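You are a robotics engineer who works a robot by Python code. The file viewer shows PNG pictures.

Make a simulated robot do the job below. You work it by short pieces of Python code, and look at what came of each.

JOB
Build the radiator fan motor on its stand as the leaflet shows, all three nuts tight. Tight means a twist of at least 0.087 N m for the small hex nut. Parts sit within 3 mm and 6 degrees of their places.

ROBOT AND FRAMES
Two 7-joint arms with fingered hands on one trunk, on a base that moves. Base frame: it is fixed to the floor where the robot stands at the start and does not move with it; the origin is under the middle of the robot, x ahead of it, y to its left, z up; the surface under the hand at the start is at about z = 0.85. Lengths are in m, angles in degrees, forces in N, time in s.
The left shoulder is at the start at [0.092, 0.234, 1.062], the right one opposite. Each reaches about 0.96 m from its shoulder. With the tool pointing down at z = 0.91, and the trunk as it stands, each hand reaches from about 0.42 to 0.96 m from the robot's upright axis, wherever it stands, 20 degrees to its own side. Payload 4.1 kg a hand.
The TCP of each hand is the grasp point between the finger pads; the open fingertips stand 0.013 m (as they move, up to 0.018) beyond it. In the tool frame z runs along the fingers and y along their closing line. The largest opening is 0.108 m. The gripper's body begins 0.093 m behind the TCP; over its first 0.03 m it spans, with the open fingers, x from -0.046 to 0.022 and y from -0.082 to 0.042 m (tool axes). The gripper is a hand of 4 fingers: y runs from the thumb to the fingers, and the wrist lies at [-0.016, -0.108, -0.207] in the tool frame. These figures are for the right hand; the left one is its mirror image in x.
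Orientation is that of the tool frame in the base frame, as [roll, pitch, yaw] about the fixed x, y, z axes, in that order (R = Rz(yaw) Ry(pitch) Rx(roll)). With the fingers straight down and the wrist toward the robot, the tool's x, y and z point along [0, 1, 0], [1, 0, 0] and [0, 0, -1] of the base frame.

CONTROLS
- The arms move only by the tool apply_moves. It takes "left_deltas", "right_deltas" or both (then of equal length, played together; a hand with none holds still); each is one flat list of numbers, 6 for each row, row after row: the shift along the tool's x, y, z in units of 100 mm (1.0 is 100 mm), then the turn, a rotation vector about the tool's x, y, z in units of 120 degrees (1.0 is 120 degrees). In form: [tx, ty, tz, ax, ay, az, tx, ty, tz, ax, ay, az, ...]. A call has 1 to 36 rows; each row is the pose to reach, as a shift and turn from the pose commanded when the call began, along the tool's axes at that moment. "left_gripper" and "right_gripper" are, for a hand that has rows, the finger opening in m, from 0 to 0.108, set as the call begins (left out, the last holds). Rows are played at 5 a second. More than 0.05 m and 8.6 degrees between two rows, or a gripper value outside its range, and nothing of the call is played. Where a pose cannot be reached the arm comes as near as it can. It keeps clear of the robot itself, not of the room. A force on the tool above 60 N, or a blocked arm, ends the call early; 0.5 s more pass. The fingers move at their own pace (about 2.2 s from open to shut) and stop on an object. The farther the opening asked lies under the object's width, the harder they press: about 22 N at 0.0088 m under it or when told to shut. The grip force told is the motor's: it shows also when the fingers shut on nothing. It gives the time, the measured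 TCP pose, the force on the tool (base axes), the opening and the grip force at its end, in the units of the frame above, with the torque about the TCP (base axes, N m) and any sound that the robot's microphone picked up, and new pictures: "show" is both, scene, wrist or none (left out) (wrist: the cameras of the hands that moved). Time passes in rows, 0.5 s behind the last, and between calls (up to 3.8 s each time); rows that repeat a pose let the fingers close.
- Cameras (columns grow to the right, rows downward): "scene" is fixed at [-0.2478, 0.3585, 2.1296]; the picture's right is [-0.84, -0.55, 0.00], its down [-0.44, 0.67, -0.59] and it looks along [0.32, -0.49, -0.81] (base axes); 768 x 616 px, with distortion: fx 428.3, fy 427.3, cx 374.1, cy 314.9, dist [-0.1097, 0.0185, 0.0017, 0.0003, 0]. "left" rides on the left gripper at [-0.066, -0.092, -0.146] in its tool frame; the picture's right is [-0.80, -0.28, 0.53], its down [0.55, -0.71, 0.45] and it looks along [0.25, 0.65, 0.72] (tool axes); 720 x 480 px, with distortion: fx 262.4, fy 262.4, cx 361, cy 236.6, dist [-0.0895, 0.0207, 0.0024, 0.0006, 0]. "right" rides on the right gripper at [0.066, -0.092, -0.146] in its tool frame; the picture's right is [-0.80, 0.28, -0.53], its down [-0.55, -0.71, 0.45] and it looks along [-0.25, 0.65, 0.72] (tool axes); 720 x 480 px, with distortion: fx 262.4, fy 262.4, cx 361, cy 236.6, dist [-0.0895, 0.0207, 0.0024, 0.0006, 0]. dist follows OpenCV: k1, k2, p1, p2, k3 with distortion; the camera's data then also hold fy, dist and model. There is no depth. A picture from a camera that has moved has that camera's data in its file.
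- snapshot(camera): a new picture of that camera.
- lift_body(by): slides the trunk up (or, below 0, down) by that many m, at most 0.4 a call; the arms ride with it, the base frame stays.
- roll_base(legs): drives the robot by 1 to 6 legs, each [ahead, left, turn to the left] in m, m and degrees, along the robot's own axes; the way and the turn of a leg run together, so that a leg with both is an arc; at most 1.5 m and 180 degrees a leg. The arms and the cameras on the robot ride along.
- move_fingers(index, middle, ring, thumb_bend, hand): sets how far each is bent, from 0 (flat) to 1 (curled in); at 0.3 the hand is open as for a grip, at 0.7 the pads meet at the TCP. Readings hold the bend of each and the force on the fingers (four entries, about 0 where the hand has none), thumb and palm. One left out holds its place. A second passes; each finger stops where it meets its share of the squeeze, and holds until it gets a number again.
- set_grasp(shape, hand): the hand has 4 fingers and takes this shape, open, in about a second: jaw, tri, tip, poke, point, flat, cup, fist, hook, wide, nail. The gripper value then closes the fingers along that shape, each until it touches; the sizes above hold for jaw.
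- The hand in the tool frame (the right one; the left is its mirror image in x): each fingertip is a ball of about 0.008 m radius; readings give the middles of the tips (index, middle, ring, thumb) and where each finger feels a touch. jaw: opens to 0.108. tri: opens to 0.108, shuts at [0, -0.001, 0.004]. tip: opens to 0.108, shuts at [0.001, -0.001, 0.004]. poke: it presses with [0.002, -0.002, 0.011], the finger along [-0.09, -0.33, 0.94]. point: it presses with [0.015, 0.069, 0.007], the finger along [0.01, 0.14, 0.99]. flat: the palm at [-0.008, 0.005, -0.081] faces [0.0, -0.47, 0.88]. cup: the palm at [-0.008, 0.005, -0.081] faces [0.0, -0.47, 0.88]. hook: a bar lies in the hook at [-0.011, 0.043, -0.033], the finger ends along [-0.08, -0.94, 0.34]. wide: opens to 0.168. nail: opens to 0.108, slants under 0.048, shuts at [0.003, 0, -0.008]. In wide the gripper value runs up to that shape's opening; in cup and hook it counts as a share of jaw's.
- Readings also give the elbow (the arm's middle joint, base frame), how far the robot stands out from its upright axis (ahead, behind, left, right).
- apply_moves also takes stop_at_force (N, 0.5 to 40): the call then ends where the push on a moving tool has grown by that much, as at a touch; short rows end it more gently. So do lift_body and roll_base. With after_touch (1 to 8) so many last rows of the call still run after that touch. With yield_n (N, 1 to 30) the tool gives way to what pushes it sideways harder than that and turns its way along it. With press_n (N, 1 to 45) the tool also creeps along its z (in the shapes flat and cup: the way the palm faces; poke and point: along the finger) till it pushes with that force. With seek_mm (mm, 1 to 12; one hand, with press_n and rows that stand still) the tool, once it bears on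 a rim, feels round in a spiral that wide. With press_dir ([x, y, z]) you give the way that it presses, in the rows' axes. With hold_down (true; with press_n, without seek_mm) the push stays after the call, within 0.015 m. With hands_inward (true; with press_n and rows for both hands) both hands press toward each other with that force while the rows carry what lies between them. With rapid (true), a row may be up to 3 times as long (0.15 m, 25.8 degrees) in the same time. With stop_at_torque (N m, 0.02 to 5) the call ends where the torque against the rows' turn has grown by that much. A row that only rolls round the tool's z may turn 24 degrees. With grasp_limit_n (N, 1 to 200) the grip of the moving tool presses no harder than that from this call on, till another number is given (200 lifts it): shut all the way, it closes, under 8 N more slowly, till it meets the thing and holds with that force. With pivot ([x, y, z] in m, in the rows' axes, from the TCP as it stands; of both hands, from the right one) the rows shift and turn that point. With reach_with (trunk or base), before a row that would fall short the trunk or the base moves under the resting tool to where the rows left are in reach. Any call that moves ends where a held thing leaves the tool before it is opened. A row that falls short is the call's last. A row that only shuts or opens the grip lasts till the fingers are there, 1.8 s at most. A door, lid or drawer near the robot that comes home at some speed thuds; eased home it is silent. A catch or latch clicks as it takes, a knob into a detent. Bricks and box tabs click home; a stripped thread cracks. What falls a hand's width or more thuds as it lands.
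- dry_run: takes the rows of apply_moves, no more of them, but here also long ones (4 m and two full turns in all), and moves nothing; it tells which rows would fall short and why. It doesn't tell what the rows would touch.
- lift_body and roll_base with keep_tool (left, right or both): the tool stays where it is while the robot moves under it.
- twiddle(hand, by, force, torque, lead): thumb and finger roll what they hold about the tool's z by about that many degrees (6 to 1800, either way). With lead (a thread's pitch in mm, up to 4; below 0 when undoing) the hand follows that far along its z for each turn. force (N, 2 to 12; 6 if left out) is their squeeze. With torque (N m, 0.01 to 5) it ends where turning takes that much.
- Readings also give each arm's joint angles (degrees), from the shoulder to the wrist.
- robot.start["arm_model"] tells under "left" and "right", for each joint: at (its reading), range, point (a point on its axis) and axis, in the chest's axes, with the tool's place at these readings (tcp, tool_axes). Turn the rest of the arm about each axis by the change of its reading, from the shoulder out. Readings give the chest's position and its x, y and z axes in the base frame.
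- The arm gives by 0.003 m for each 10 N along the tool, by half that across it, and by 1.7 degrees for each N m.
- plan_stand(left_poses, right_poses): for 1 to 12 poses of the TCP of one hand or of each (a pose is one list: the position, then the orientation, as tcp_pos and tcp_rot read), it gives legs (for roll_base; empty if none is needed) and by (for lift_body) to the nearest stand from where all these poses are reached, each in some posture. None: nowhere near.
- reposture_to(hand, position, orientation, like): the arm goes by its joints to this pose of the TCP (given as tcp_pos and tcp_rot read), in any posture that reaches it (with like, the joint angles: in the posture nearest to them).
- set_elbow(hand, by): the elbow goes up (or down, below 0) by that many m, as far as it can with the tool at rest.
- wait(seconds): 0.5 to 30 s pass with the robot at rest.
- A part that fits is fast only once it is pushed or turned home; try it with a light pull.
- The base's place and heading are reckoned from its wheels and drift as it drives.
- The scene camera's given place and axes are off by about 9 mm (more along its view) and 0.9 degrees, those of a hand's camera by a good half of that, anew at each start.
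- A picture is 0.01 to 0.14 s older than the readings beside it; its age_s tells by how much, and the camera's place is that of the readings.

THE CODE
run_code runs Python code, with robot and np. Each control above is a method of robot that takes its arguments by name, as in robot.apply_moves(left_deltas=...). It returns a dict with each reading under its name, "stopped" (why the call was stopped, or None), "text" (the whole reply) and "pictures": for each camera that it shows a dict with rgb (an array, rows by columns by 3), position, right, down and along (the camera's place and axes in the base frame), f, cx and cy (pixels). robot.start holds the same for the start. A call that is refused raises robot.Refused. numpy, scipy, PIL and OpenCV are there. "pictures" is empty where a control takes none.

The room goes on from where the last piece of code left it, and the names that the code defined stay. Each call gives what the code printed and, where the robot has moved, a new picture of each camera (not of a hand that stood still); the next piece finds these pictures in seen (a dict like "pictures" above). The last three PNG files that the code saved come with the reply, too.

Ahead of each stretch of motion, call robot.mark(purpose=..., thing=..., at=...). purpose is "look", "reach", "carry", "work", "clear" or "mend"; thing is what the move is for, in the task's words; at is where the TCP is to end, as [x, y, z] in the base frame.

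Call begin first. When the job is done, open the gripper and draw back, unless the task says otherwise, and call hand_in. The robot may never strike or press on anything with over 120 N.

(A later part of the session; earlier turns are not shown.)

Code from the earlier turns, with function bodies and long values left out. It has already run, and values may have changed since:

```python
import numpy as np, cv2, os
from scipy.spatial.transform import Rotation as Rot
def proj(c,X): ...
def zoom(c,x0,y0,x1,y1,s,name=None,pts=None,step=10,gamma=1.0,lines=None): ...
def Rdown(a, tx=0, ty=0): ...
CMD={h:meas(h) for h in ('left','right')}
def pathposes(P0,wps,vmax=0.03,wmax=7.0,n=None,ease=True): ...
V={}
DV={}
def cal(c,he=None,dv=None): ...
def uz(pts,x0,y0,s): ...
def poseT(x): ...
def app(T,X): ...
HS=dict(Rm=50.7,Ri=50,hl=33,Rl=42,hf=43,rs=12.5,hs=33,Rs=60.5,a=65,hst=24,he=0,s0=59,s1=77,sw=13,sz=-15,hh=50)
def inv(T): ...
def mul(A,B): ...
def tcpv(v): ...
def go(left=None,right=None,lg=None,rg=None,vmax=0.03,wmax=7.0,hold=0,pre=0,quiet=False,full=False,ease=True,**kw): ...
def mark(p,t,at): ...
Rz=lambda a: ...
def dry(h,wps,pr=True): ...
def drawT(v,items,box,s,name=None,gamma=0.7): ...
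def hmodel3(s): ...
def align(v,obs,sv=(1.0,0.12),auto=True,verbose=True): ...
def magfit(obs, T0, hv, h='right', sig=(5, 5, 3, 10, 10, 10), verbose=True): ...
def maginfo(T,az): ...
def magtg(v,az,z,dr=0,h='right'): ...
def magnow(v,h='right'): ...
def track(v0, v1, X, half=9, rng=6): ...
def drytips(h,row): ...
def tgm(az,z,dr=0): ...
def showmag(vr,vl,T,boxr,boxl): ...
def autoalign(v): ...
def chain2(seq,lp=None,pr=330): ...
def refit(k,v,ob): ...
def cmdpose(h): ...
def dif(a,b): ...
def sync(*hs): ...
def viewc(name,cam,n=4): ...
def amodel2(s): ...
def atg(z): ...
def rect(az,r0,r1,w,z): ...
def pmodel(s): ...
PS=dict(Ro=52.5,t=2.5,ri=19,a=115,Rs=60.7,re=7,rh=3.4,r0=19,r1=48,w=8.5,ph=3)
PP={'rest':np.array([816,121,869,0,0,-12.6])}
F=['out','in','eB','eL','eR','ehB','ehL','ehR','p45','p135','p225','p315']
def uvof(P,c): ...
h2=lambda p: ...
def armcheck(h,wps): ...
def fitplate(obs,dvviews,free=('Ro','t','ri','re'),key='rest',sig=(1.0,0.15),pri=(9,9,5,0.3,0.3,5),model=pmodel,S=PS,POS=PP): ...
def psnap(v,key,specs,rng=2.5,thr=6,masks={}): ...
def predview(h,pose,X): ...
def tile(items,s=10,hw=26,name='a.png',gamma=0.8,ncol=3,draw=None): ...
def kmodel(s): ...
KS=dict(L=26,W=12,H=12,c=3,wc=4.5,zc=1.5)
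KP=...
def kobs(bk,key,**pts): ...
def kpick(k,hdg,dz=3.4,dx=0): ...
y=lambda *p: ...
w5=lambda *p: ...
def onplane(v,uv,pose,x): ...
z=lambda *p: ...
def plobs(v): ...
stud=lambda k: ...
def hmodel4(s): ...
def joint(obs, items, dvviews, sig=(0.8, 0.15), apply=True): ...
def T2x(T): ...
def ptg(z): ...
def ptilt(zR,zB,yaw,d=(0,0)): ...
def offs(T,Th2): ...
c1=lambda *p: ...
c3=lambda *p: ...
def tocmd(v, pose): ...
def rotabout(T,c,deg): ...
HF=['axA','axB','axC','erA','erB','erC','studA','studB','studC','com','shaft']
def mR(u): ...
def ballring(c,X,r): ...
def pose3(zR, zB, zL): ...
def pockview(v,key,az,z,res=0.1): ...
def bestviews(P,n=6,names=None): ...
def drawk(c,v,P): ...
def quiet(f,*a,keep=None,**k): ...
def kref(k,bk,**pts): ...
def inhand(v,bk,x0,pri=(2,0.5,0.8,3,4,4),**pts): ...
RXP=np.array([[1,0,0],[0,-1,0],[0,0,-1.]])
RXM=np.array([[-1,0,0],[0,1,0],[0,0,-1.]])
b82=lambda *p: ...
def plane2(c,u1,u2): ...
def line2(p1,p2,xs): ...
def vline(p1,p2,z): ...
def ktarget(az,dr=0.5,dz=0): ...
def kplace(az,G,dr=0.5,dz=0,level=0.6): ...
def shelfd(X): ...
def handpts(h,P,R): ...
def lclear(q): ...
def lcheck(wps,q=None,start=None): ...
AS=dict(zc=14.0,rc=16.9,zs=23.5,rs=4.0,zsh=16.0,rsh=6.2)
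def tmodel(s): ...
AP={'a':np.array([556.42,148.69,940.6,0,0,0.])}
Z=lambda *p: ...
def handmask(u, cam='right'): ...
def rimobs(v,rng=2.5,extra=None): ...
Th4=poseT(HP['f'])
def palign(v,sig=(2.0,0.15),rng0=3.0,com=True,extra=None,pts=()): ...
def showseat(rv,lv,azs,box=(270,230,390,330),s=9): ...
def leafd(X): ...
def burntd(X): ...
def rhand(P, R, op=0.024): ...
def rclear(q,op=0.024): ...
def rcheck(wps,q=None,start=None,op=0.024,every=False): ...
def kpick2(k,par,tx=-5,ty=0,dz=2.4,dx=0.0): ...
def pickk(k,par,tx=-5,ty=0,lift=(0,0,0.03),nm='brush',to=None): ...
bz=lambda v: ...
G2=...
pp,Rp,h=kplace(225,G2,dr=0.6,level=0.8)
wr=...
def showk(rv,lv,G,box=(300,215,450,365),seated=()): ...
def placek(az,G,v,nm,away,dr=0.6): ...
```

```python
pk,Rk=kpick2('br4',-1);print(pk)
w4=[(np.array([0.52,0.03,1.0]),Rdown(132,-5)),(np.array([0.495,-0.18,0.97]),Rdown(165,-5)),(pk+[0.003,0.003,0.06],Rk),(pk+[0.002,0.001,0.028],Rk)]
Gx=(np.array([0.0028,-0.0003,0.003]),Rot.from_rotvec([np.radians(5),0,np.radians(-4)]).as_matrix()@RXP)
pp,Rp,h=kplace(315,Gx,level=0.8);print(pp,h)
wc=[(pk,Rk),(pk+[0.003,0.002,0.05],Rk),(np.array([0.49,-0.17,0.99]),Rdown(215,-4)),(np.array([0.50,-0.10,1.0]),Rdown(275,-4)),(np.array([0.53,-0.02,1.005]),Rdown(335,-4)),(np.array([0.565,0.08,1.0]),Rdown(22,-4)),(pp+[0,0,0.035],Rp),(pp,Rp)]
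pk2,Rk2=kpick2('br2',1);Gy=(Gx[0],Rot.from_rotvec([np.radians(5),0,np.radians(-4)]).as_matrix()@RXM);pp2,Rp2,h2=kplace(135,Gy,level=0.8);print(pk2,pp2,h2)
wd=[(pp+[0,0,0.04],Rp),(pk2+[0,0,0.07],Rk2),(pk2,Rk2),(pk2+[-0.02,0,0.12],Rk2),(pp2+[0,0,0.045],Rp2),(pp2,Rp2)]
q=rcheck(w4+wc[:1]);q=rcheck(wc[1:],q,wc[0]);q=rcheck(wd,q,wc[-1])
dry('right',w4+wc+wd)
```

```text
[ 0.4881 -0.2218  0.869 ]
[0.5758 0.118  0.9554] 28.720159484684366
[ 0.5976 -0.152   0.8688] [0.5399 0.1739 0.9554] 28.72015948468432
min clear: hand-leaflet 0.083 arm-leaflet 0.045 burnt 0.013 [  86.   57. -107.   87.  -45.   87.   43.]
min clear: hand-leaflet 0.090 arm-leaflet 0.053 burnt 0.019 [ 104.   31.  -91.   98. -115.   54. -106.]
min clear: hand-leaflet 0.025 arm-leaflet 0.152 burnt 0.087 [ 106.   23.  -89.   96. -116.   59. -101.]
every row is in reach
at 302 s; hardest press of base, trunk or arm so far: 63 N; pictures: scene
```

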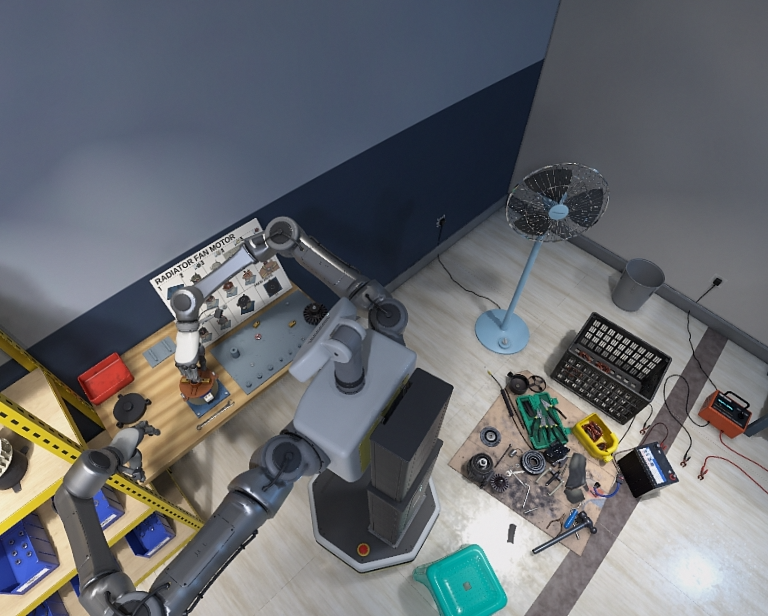

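```python
mark('reach','brush 3',pk)
r=go(right=w4,vmax=0.04,wmax=8,full=True)
c=viewc('R91','right')
bk=tile([('R91',KP['br4'][:3]/1000)],s=14,hw=32,name='a.png',ncol=1);tile([('R91',KP['br4'][:3]/1000)],s=8,hw=32,name='b.png',ncol=1,draw=drawk);
```

```text
t 305.3 stopped: None
  > right joints allow a turn about the tool's z of: [120.0, -220.0]
  > hardest press of base, trunk or arm so far: 63 N
  > stops so far: 1
right [0.4913, -0.2229, 0.8966] [174.9, 0.2, -102.0] F [-0.7, 0.0, -0.4] T [0.0, 0.01, 0.02] open 0.024 grip 0.1
   tips [[0.0006, 0.0196, 0.0052], [-0.0095, -0.0038, -0.0507], [-0.0274, -0.0078, -0.0599], [-0.0013, -0.0203, 0.003]] ff [0.0, 0.1, 0.0, 0.0, 0.0, 0.0] bend [0.6, 0.93, 0.95, 0.6] 
   q [89.6, 58.3, -107.7, 88.3, -43.6, 88.1, 44.2] elbow [0.3975, -0.456, 1.2261]
   meas-cmd mm [ 1.2 -2.1 -0.4] deg [ 0.22  0.06 -0.18] meanF None touch None
at 305 s; hardest press of base, trunk or arm so far: 63 N; pictures: scene, right, a.png, b.png
```

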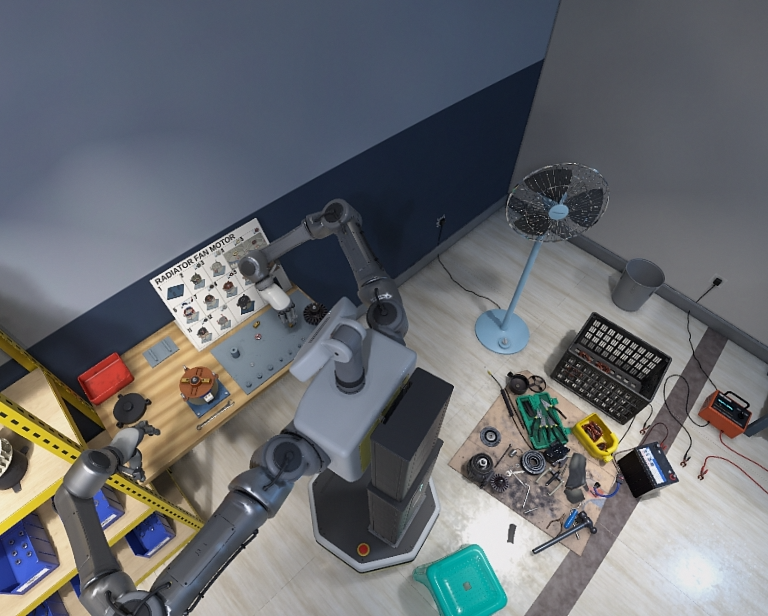

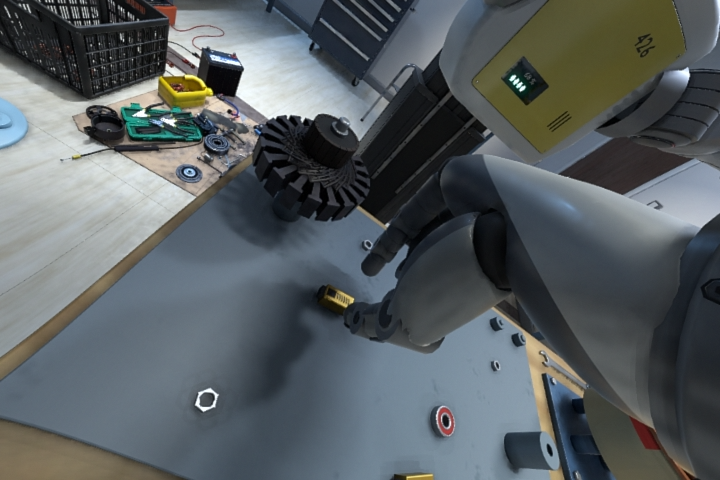

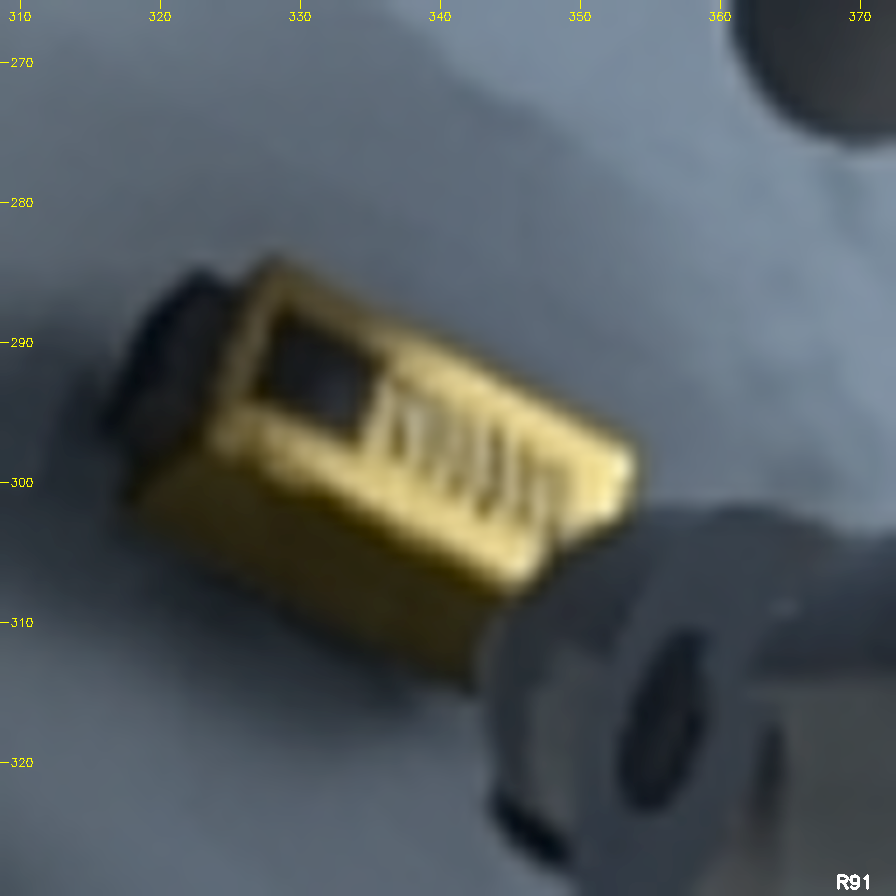

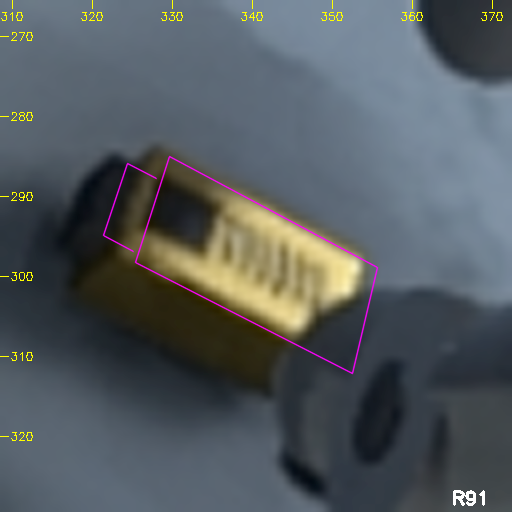

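```python
kref('br4',bk,FL=(203,444),FR=(268,252),BR=(642,447),FLb=(120,510))
def pickk(k,par,tx=-5,ty=0,lift=(0,0,0.03),nm='brush',to=None):
    pk,Rk=kpick2(k,par,tx,ty,dz=1.4,dx=0.3);print(pk)
    r=go(right=[(pk+[0,0,0.012],Rk),(pk,Rk)],vmax=0.005,stop_at_force=4)
    if r['stopped']: sync('right')
    print('short by',(CMD['right'][0]-pk)*1000)
    if np.linalg.norm(CMD['right'][0]-pk)>0.002: return
    r=go(right=[CMD['right']],rg=0.0,hold=2,grasp_limit_n=7,full=True)
    mark('carry',nm,to)
    p,R=CMD['right'];r=go(right=[(p+lift,R)],vmax=0.01,full=True)
pickk('br4',-1,lift=np.array([0.003,0.002,0.04]),nm='brush 3',to=[0.576,0.118,0.955])
c=viewc('R92','right');zoom(c,325,250,397,322,12,'a.png',gamma=0.7);
```

```text
br4 [ 487.74 -225.28  867.34    0.     -0.01  -97.54] +- [0.28 0.24 0.39 0.02 0.02 0.66]
shift [-0.65 -1.6   0.04  0.    0.    0.28]
[ 0.4874 -0.2237  0.87  ]
t 307.1 stopped: None
  > right joints allow a turn about the tool's z of: [120.0, -230.0]
  > hardest press of base, trunk or arm so far: 63 N
  > stops so far: 1
right [0.4865, -0.2226, 0.8715] [175.0, 0.1, -101.5] F [0.0, 0.5, -0.1] T [-0.01, -0.01, 0.01] open 0.024 grip 0.1
   meas-cmd mm [-0.9  1.1  1.5] deg [ 0.1  -0.02  0.04] meanF None touch None
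short by [0. 0. 0.]
t 309.0 stopped: None
  > right joints allow a turn about the tool's z of: [120.0, -230.0]
  > hardest press of base, trunk or arm so far: 63 N
  > stops so far: 1
right [0.4866, -0.2224, 0.8717] [175.0, 0.1, -101.5] F [-0.5, -0.3, 1.2] T [-0.02, -0.02, 0.04] open 0.002 grip 6.7
   tips [[0.0016, 0.0099, 0.0049], [-0.0091, -0.0045, -0.0599], [-0.0267, -0.007, -0.0675], [-0.0003, -0.0132, 0.0036]] ff [7.9, 0.1, 0.0, 0.0, 8.7, 0.1] bend [0.66, 0.99, 1.0, 0.68] 
   q [87.3, 57.4, -108.1, 87.8, -45.2, 86.4, 43.1] elbow [0.4016, -0.4553, 1.2108]
   meas-cmd mm [-0.8  1.3  1.7] deg [ 0.1  -0.02  0.04] meanF [0.26, -0.11, 0.89] touch [[0.0015, 0.0051, 0.0048], None, None, [0.0009, -0.008, 0.0046]]
t 310.5 stopped: None
  > right joints allow a turn about the tool's z of: [120.0, -220.0]
  > hardest press of base, trunk or arm so far: 63 N
  > stops so far: 1
right [0.4894, -0.2225, 0.9103] [175.0, 0.1, -101.5] F [0.6, -0.9, 0.5] T [0.0, 0.01, 0.02] open 0.0027 grip 6.5
   tips [[0.0016, 0.0099, 0.0049], [-0.0085, -0.0024, -0.0629], [-0.0276, -0.0053, -0.071], [0.0002, -0.0137, 0.004]] ff [7.8, 0.1, 0.0, 0.1, 7.7, 0.0] bend [0.66, 1.0, 1.0, 0.67] 
   q [90.3, 59.1, -106.6, 88.8, -43.7, 89.6, 44.6] elbow [0.395, -0.457, 1.2309]
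   meas-cmd mm [-1.  -0.8  0.3] deg [ 0.1  -0.02  0.04] meanF None touch [[0.0011, 0.0048, 0.0052], None, None, [-0.0005, -0.0071, 0.0047]]
at 311 s; hardest press of base, trunk or arm so far: 63 N; pictures: scene, right, a.png
```

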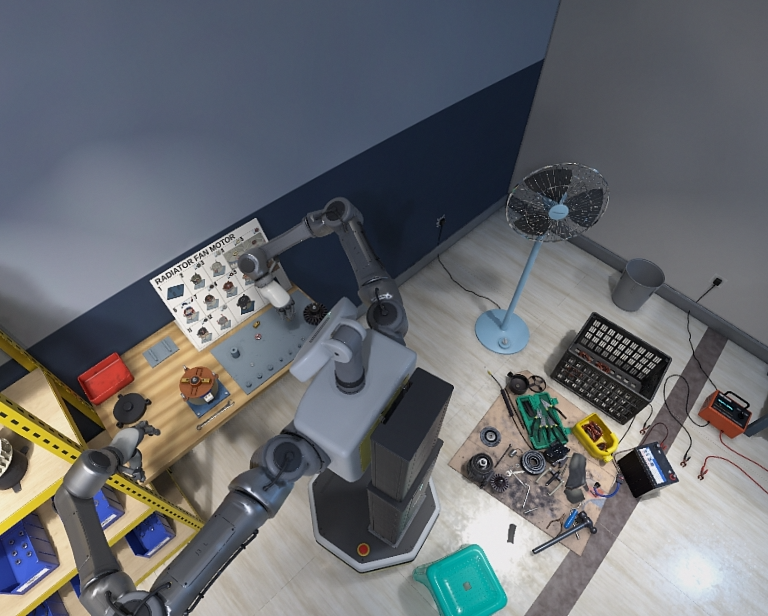

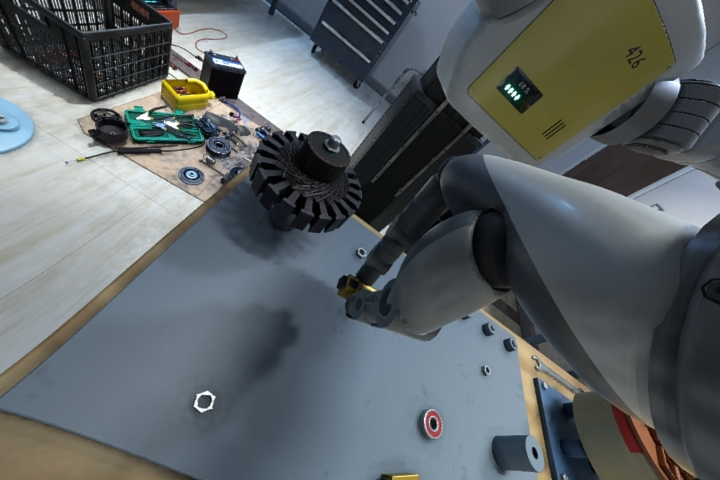

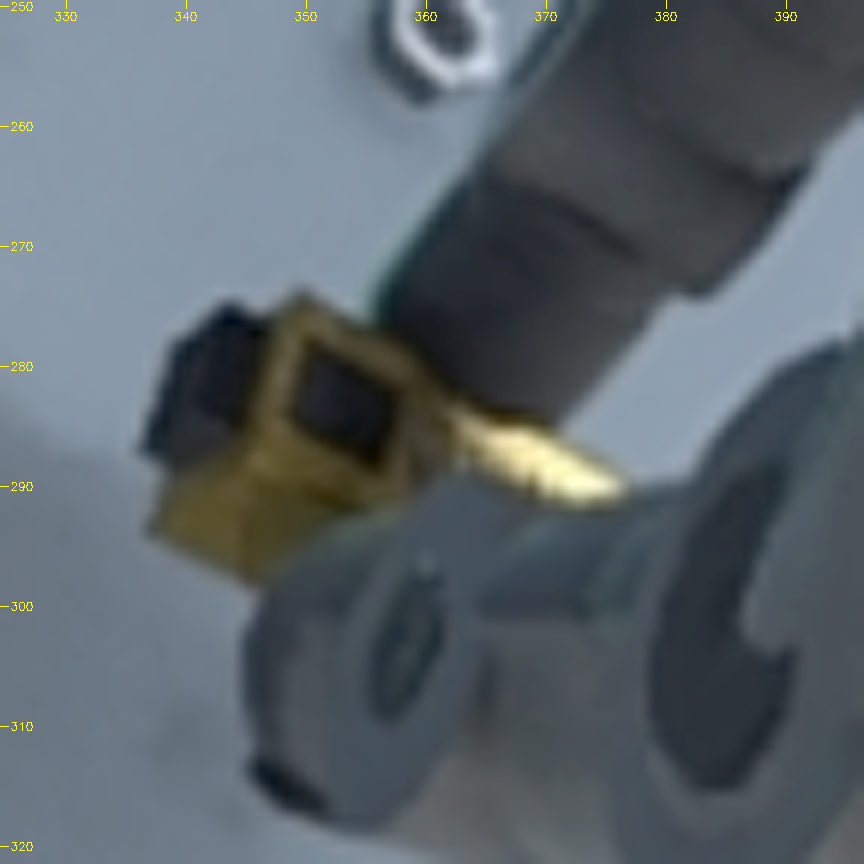

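```python
G3=inhand('R92',bz('R92'),(np.array([0.002,-0.0012,0.0032]),Rot.from_rotvec([np.radians(4),0,np.radians(-4)]).as_matrix()@RXP),pri=(2,0.5,0.8,5,4,4),FL=(248,460),FR=(297,285),BR=(630,482),FLb=(143,532));print(G3[0]*1000)
pp,Rp,h=kplace(315,G3,dr=0.6,level=0.8);print(pp,h,np.round(Rp[:,2],3))
wr=[(np.array([0.492,-0.19,0.975]),Rdown(200,-4)),(np.array([0.50,-0.11,1.0]),Rdown(270,-4)),(np.array([0.53,-0.02,1.005]),Rdown(330,-4)),(np.array([0.565,0.09,1.0]),Rdown(20,-4)),(pp+[0,-0.002,0.03],Rp),(pp+[0,0,0.014],Rp)]
rcheck(wr);dry('right',wr+[(pp,Rp)]);n=len(pathposes(CMD['right'],wr,0.035,8.2));print(n)
if n<=36:
    r=go(right=wr,vmax=0.035,wmax=8.2,full=True)
    c=viewc('R93','right');c2=viewc('L93','left');DV['L93']=DV['L86'].copy()
    palign('R93');showk('R93','L93',G3,box=(260,190,410,340))
```

```text
res [-0.  -0.1  0.1  0.2 -0.  -0.1 -0.  -0. ] d [-0.35 -0.03 -0.07 -0.09  0.45  0.77]
[ 1.6484 -1.2259  3.1302]
[0.5762 0.1194 0.9556] 29.493876322074907 [ 0.05   0.022 -0.999]
min clear: hand-leaflet 0.103 arm-leaflet 0.071 burnt 0.029 [ 105.   32.  -91.   96. -111.   55. -110.]
every row is in reach
33
t 317.6 stopped: None
  > right joints allow a turn about the tool's z of: [360.0, -30.0]
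  > hardest press of base, trunk or arm so far: 63 N
  > stops so far: 1
right [0.5764, 0.121, 0.9707] [177.1, 0.4, 119.7] F [-0.2, 0.8, 0.2] T [0.02, -0.02, -0.01] open 0.0021 grip 6.6
   tips [[0.0008, 0.0091, 0.0049], [-0.01, -0.0015, -0.064], [-0.0276, -0.0053, -0.071], [0.0002, -0.0137, 0.004]] ff [7.8, 0.0, 0.0, 0.1, 7.9, 0.0] bend [0.67, 1.0, 1.0, 0.68] 
   q [111.6, 30.9, -97.7, 96.7, -108.1, 48.8, -106.9] elbow [0.4417, -0.2478, 1.3245]
   meas-cmd mm [0.2 1.6 1.1] deg [-0.19  0.14  0.22] meanF None touch [[0.0009, 0.0049, 0.0052], None, None, [0.0006, -0.0083, 0.0045]]
  n 49 rms 0.31 med 0.20;  n 51 rms 0.31 med 0.20;R93 [ 0.41  0.86 -0.17  0.17 -0.   -0.01]
at 318 s; hardest press of base, trunk or arm so far: 63 N; pictures: scene, right, a.png, b.png
```

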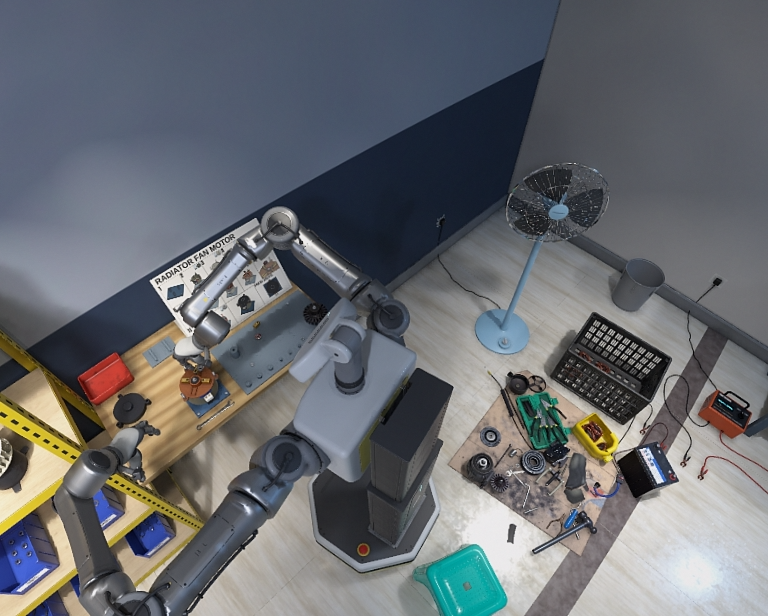

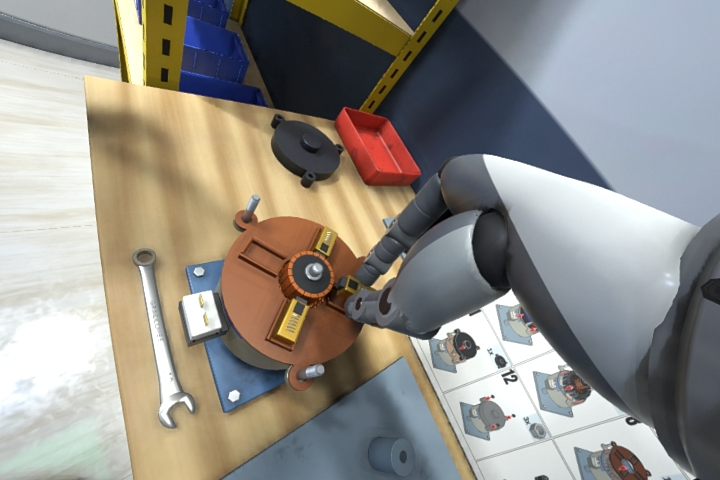

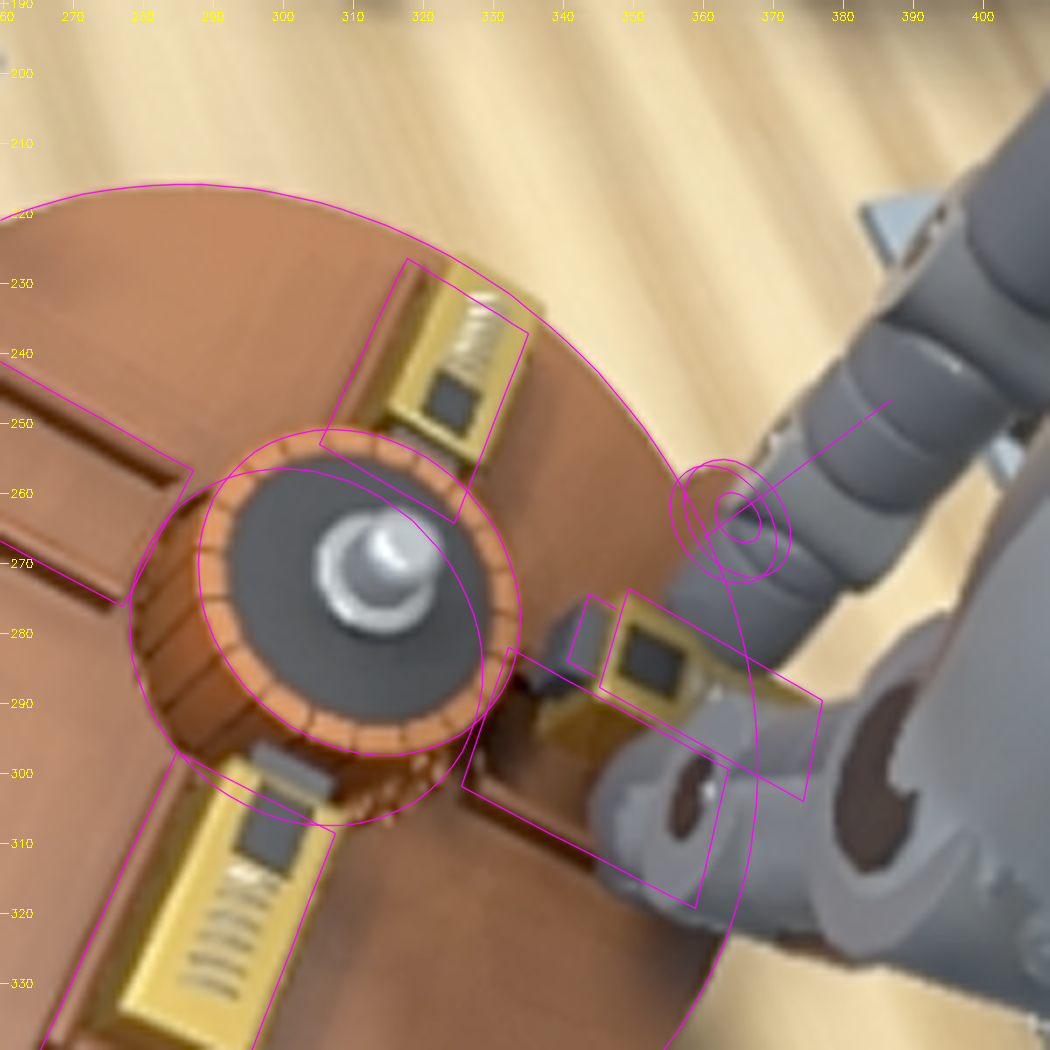

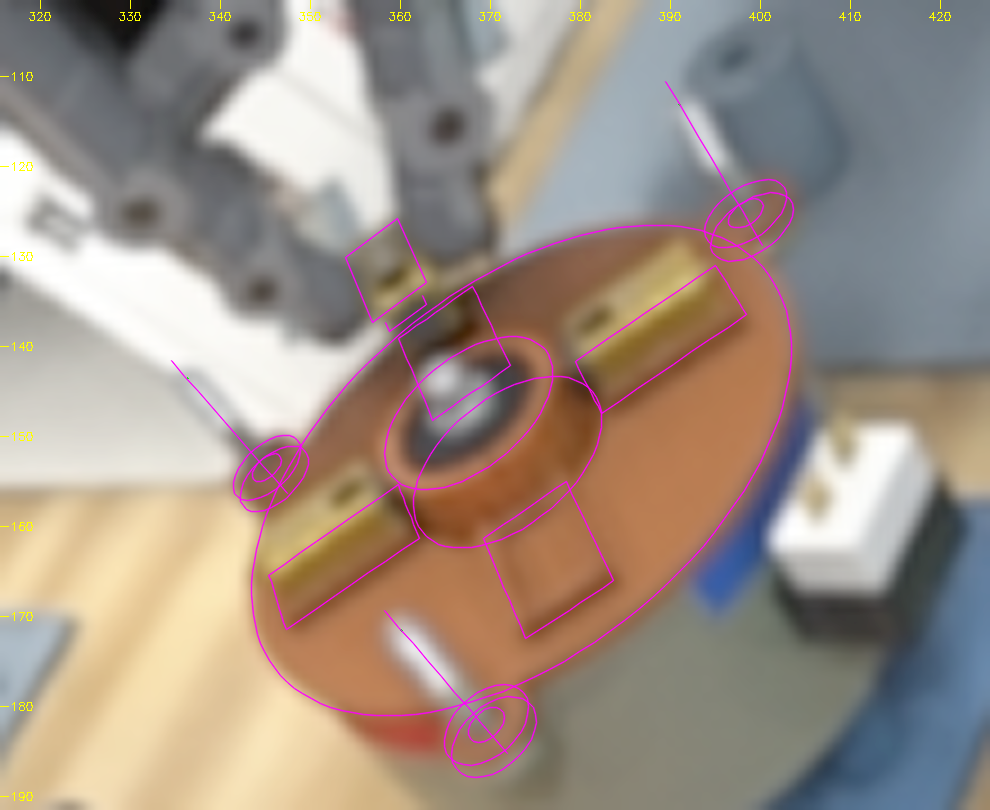

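```python
ok=placek(315,G3,'R93','brush 3',np.array([0.001,-0.004,0.032]))
c=viewc('R94','right');c2=viewc('L94','left');DV['L94']=DV['L86'].copy();palign('R94')
showseat('R94','L94',[45,225,315],box=(255,225,385,345),s=8)
```

```text
[0.5758 0.1185 0.9557] 29.493876322074907
t 319.5 stopped: stopped in row 6 (right hand): the force on the tool changed by as much as was asked; the commanded pose now lies on the row's line, as far along as the tool got
  > right joints allow a turn about the tool's z of: [360.0, -30.0]
  > hardest press of base, trunk or arm so far: 63 N
  > stops so far: 1
  > stopped in row 6 (right hand): the force on the tool changed by as much as was asked; the commanded pose now lies on the row's line, as far along as the tool got
right [0.5757, 0.1189, 0.9595] [177.0, 0.3, 119.5] F [1.0, 2.1, 2.2] T [-0.01, -0.05, 0.03] open 0.0022 grip 6.6
   tips [[0.0011, 0.0099, 0.0052], [-0.01, -0.0015, -0.064], [-0.0276, -0.0053, -0.071], [-0.0006, -0.0132, 0.0038]] ff [9.7, 0.1, 0.0, 0.0, 8.1, 0.1] bend [0.66, 1.0, 1.0, 0.68] 
   q [110.7, 30.6, -98.1, 97.1, -109.9, 48.6, -105.5] elbow [0.4485, -0.2462, 1.316]
   meas-cmd mm [0. 0. 0.] deg [0. 0. 0.] meanF None touch [[0.0009, 0.0051, 0.0051], None, None, [-0.0001, -0.0072, 0.0038]]
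above final [-0.0079 -0.1113  3.453 ]
  n 45 rms 0.44 med 0.18;  n 48 rms 0.33 med 0.18;R94 [-0.13  0.13 -0.15  0.16  0.02  0.  ]
at 319 s; hardest press of base, trunk or arm so far: 63 N; pictures: scene, right, a.png, b.png
```

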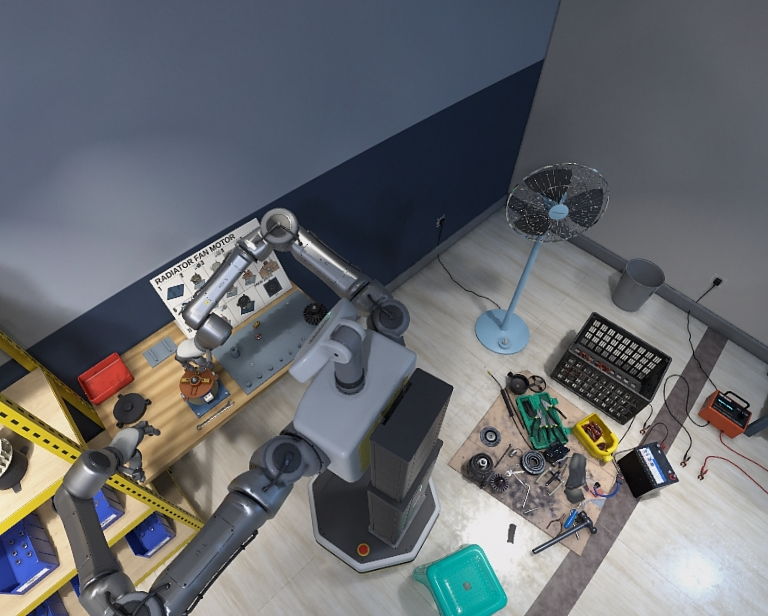

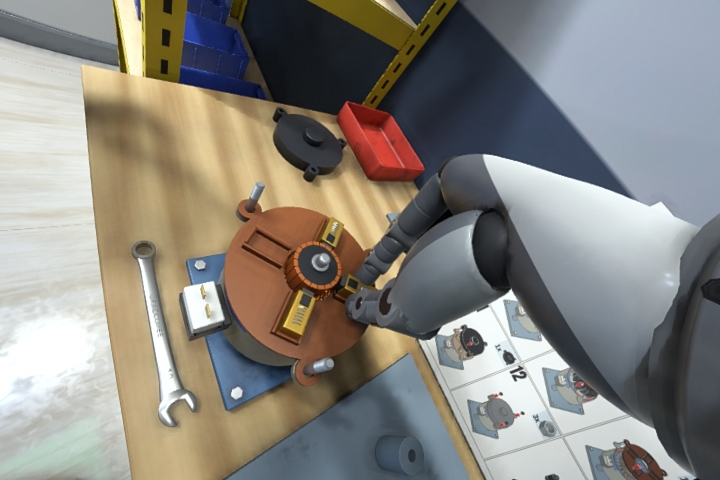

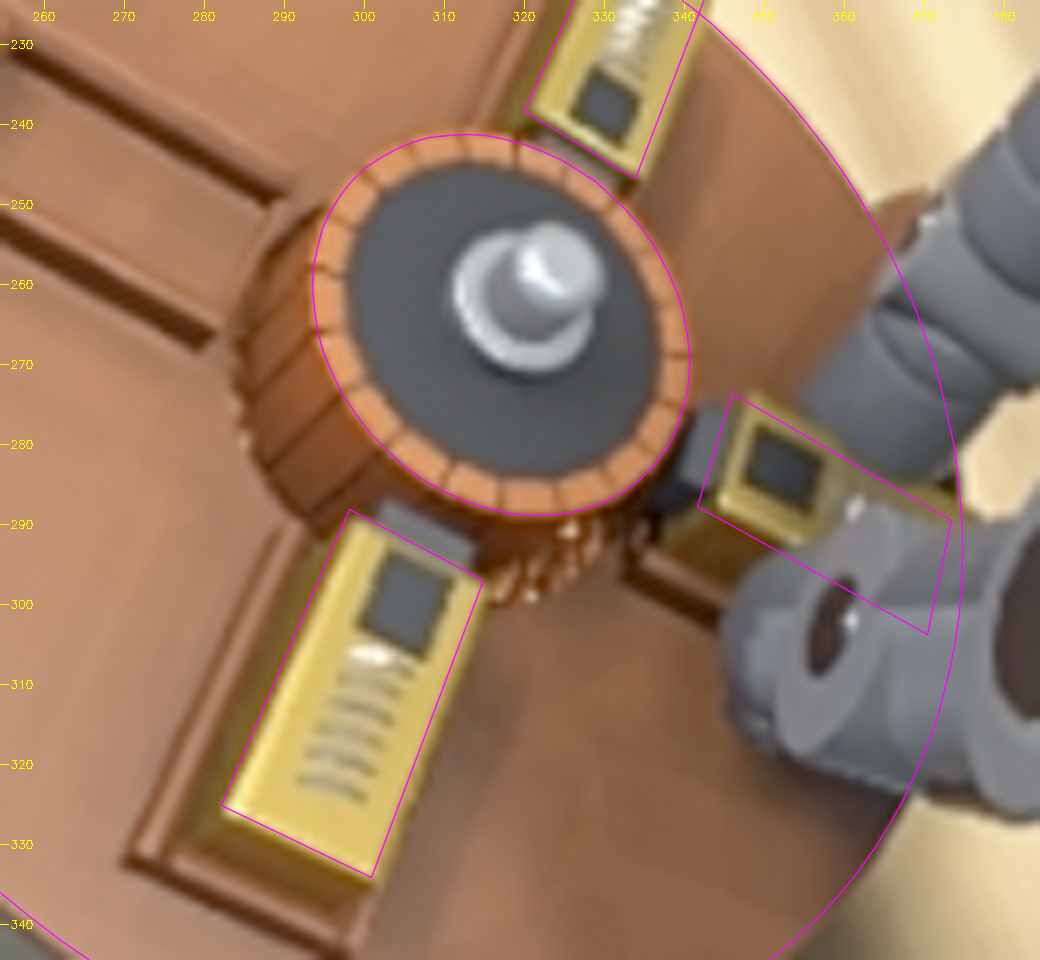

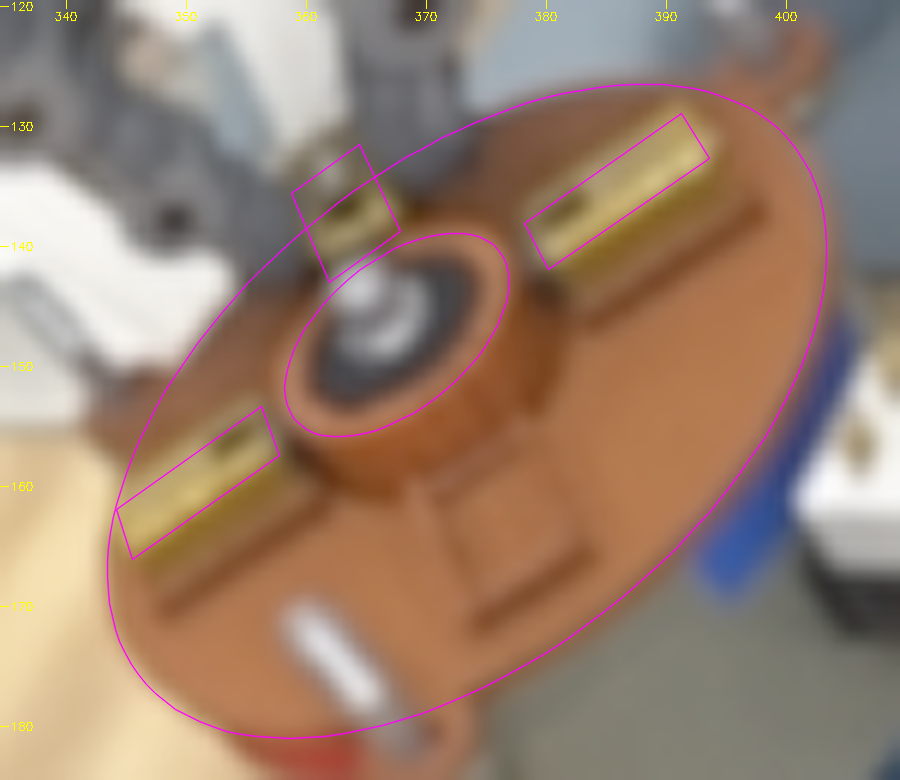

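```python
p,R=CMD['right'];p=p+[0.0004,0.0008,-0.001]
r=go(right=[(p,R)],vmax=0.001,ease=False)
mark('clear','brush 3',p+[0.001,-0.004,0.032])
r=go(right=[(p+[0,0,0.012],R),(p+[0.001,-0.004,0.032],R)],rg=0.024,pre=2,vmax=0.012)
c=viewc('R95','right');c2=viewc('L95','left');DV['L95']=DV['L86'].copy();palign('R95')
showseat('R95','L95',[45,225,315],box=(255,225,385,345),s=8)
```

```text
t 320.0 stopped: None
  > right joints allow a turn about the tool's z of: [360.0, -30.0]
  > hardest press of base, trunk or arm so far: 63 N
  > stops so far: 1
right [0.5757, 0.1193, 0.9592] [177.0, 0.3, 119.5] F [-0.2, 0.7, 2.3] T [-0.01, -0.02, -0.01] open 0.0022 grip 7.0
   meas-cmd mm [-0.4  0.1  1. ] deg [0.11 0.1  0.  ] meanF None touch [[0.0007, 0.0043, 0.0048], None, None, [-0.0007, -0.0079, 0.0043]]
t 322.6 stopped: None
  > right joints allow a turn about the tool's z of: [350.0, -30.0]
  > hardest press of base, trunk or arm so far: 63 N
  > stops so far: 1
right [0.5757, 0.1146, 0.9892] [177.0, 0.3, 119.5] F [-0.3, 0.2, 0.8] T [0.04, -0.02, 0.02] open 0.0267 grip 0.1
   meas-cmd mm [-1.4 -0.6 -1. ] deg [0.11 0.1  0.  ] meanF None touch None
  n 58 rms 0.34 med 0.28;  n 60 rms 0.34 med 0.30;R95 [-0.18 -1.12 -1.35  0.15  0.03  0.  ]
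at 323 s; hardest press of base, trunk or arm so far: 63 N; pictures: scene, right, a.png, b.png
```

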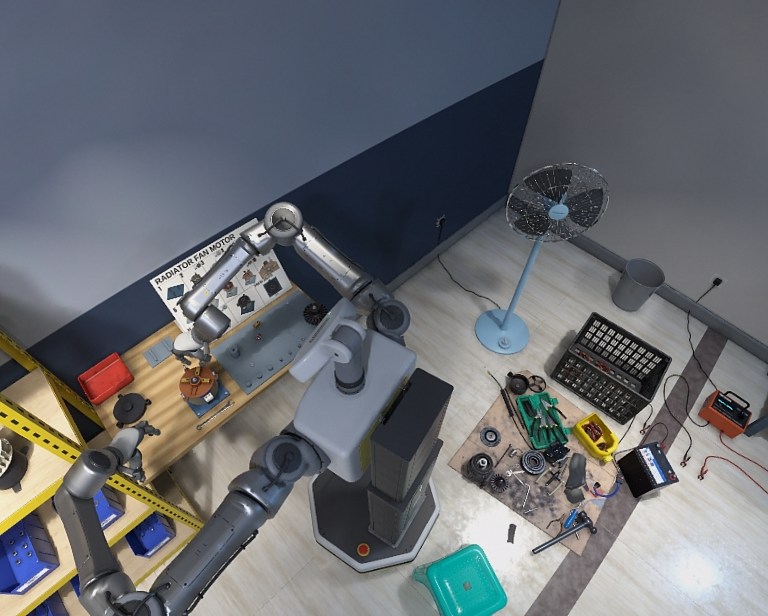

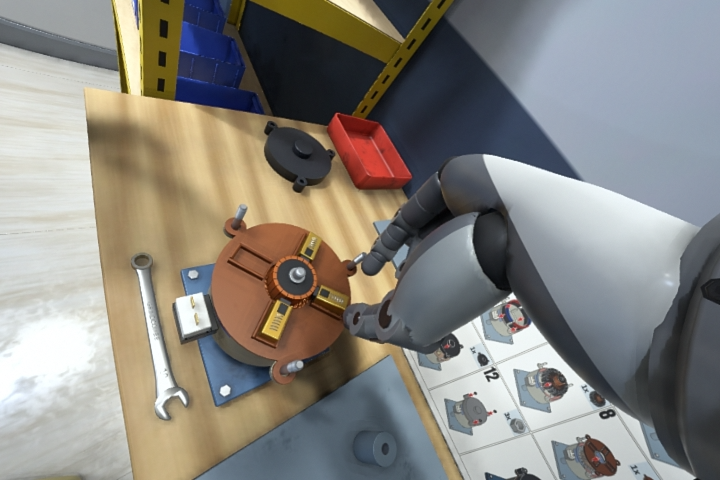

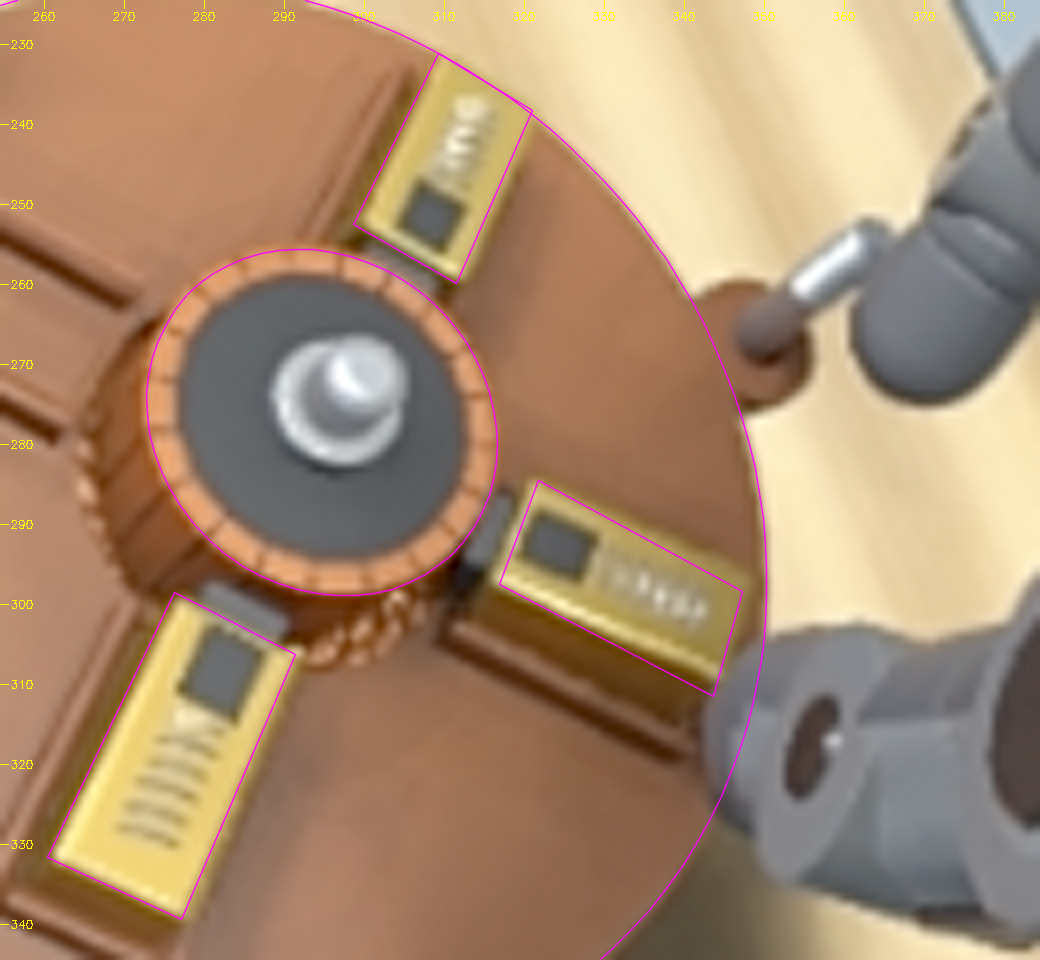

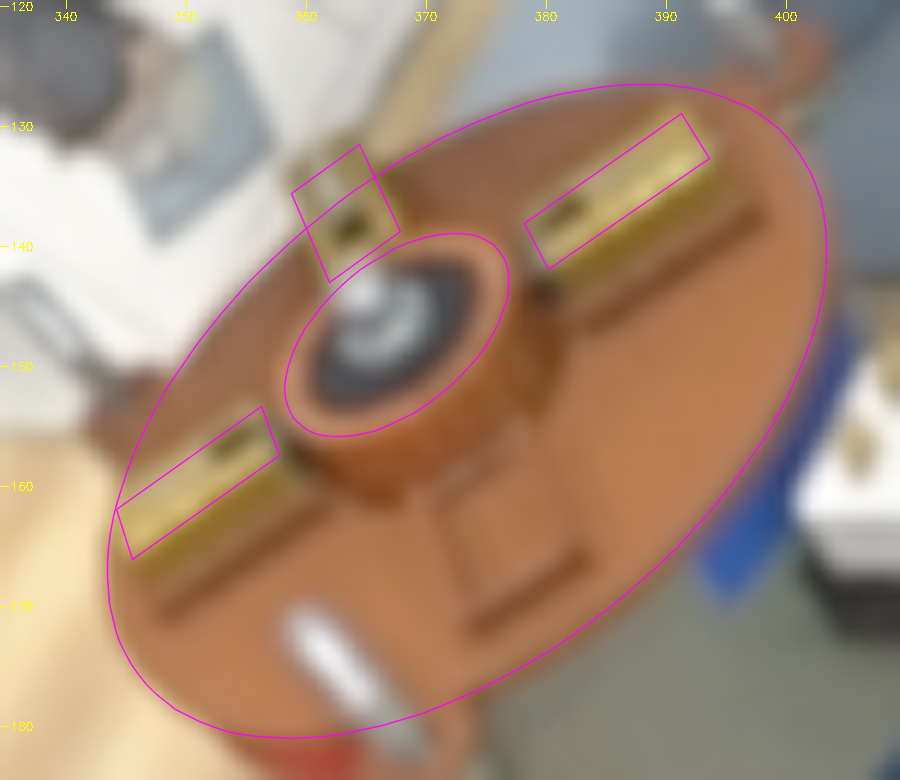

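```python
zoom(V['R95'],305,275,360,325,18,'a.png',gamma=0.8)
zoom(V['L95'],350,122,376,148,30,'b.png',gamma=0.8);
```

```text
at 323 s; hardest press of base, trunk or arm so far: 63 N; pictures: a.png, b.png
```

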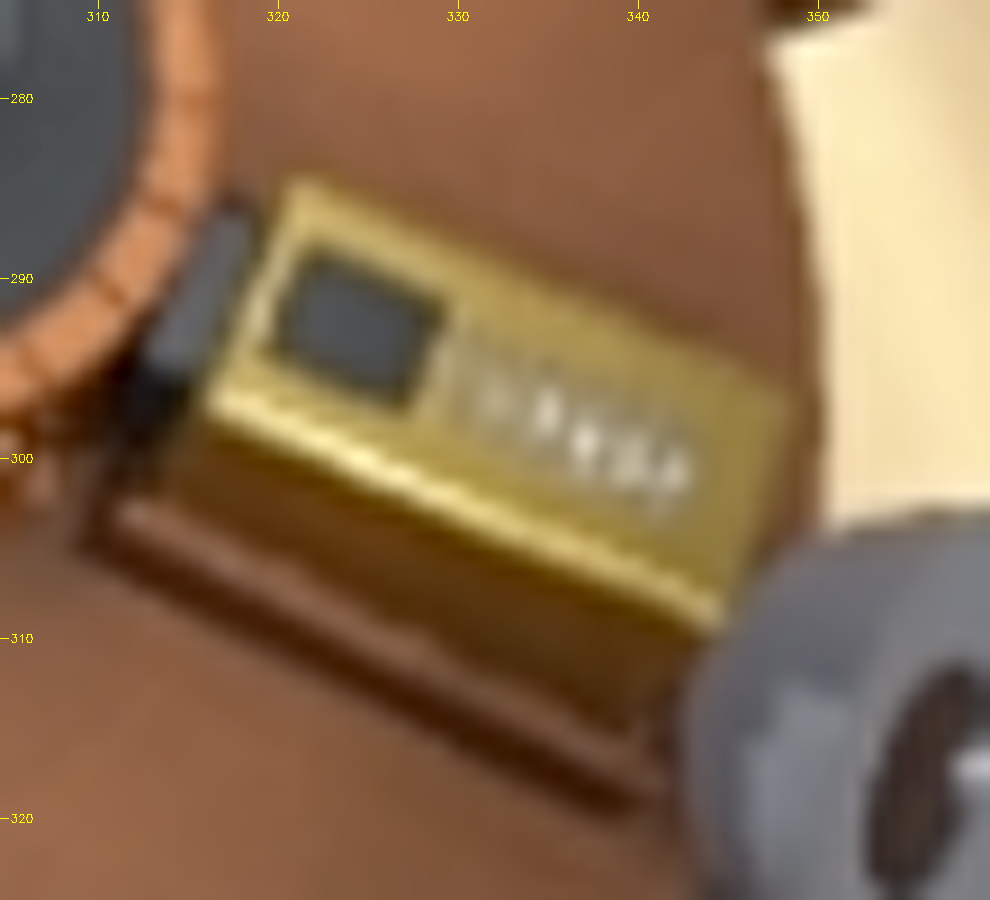

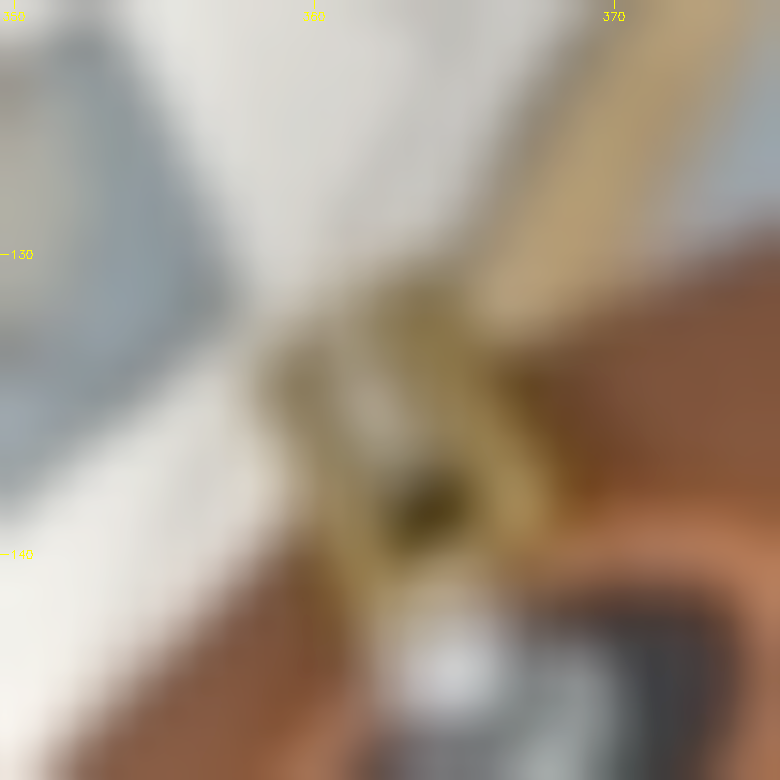

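```python
Z=lambda *p:uz(np.array(p,float).reshape(-1,2),305,275,18)[0];ZL=lambda *p:uz(np.array(p,float).reshape(-1,2),350,122,30)[0]
K3={'k':T2x(ktarget(315,0.1))};print(K3)
out=joint([('R95','k','FL',Z(198,406)),('R95','k','FR',Z(295,170)),('R95','k','BR',Z(803,397)),('R95','k','BL',Z(728,628)),('L95','k','BL',ZL(440,250)),('L95','k','BR',ZL(238,365))],{'k':(kmodel,KS,K3,(1,1,2,10,10,3))},[])
Tk=poseT(out['k']);Ti=inv(poseT(PP['in']))
for f in ('FLb','FRb','BLb','BRb'): 
    x=Rz(-315)@app(Ti,app(Tk,kmodel(KS)[f]/1000))*1000;print(f,np.round(x,1))
```

```text
{'k': array([574.1741, 120.7272, 952.3677,  -0.0214,   0.0099, 122.7291])}
   R95 k FL [ 0. -0.]
   R95 k FR [0.1 0.1]
   R95 k BR [ 0.  -0.1]
   R95 k BL [-0.1  0.3]
   L95 k BL [-0.6  0.1]
   L95 k BR [0.2 0.1]
k [573.56 121.5  954.3   -9.56  -8.23 121.16] +- [0.41 0.13 0.6  2.47 2.32 1.16]
FLb [22.5 -5.2 -0.6]
FRb [22.8  6.5 -0.1]
BLb [46.  -5.9  4.6]
BRb [46.2  5.7  5. ]
at 323 s; hardest press of base, trunk or arm so far: 63 N; pictures: none, as the robot has not moved
```

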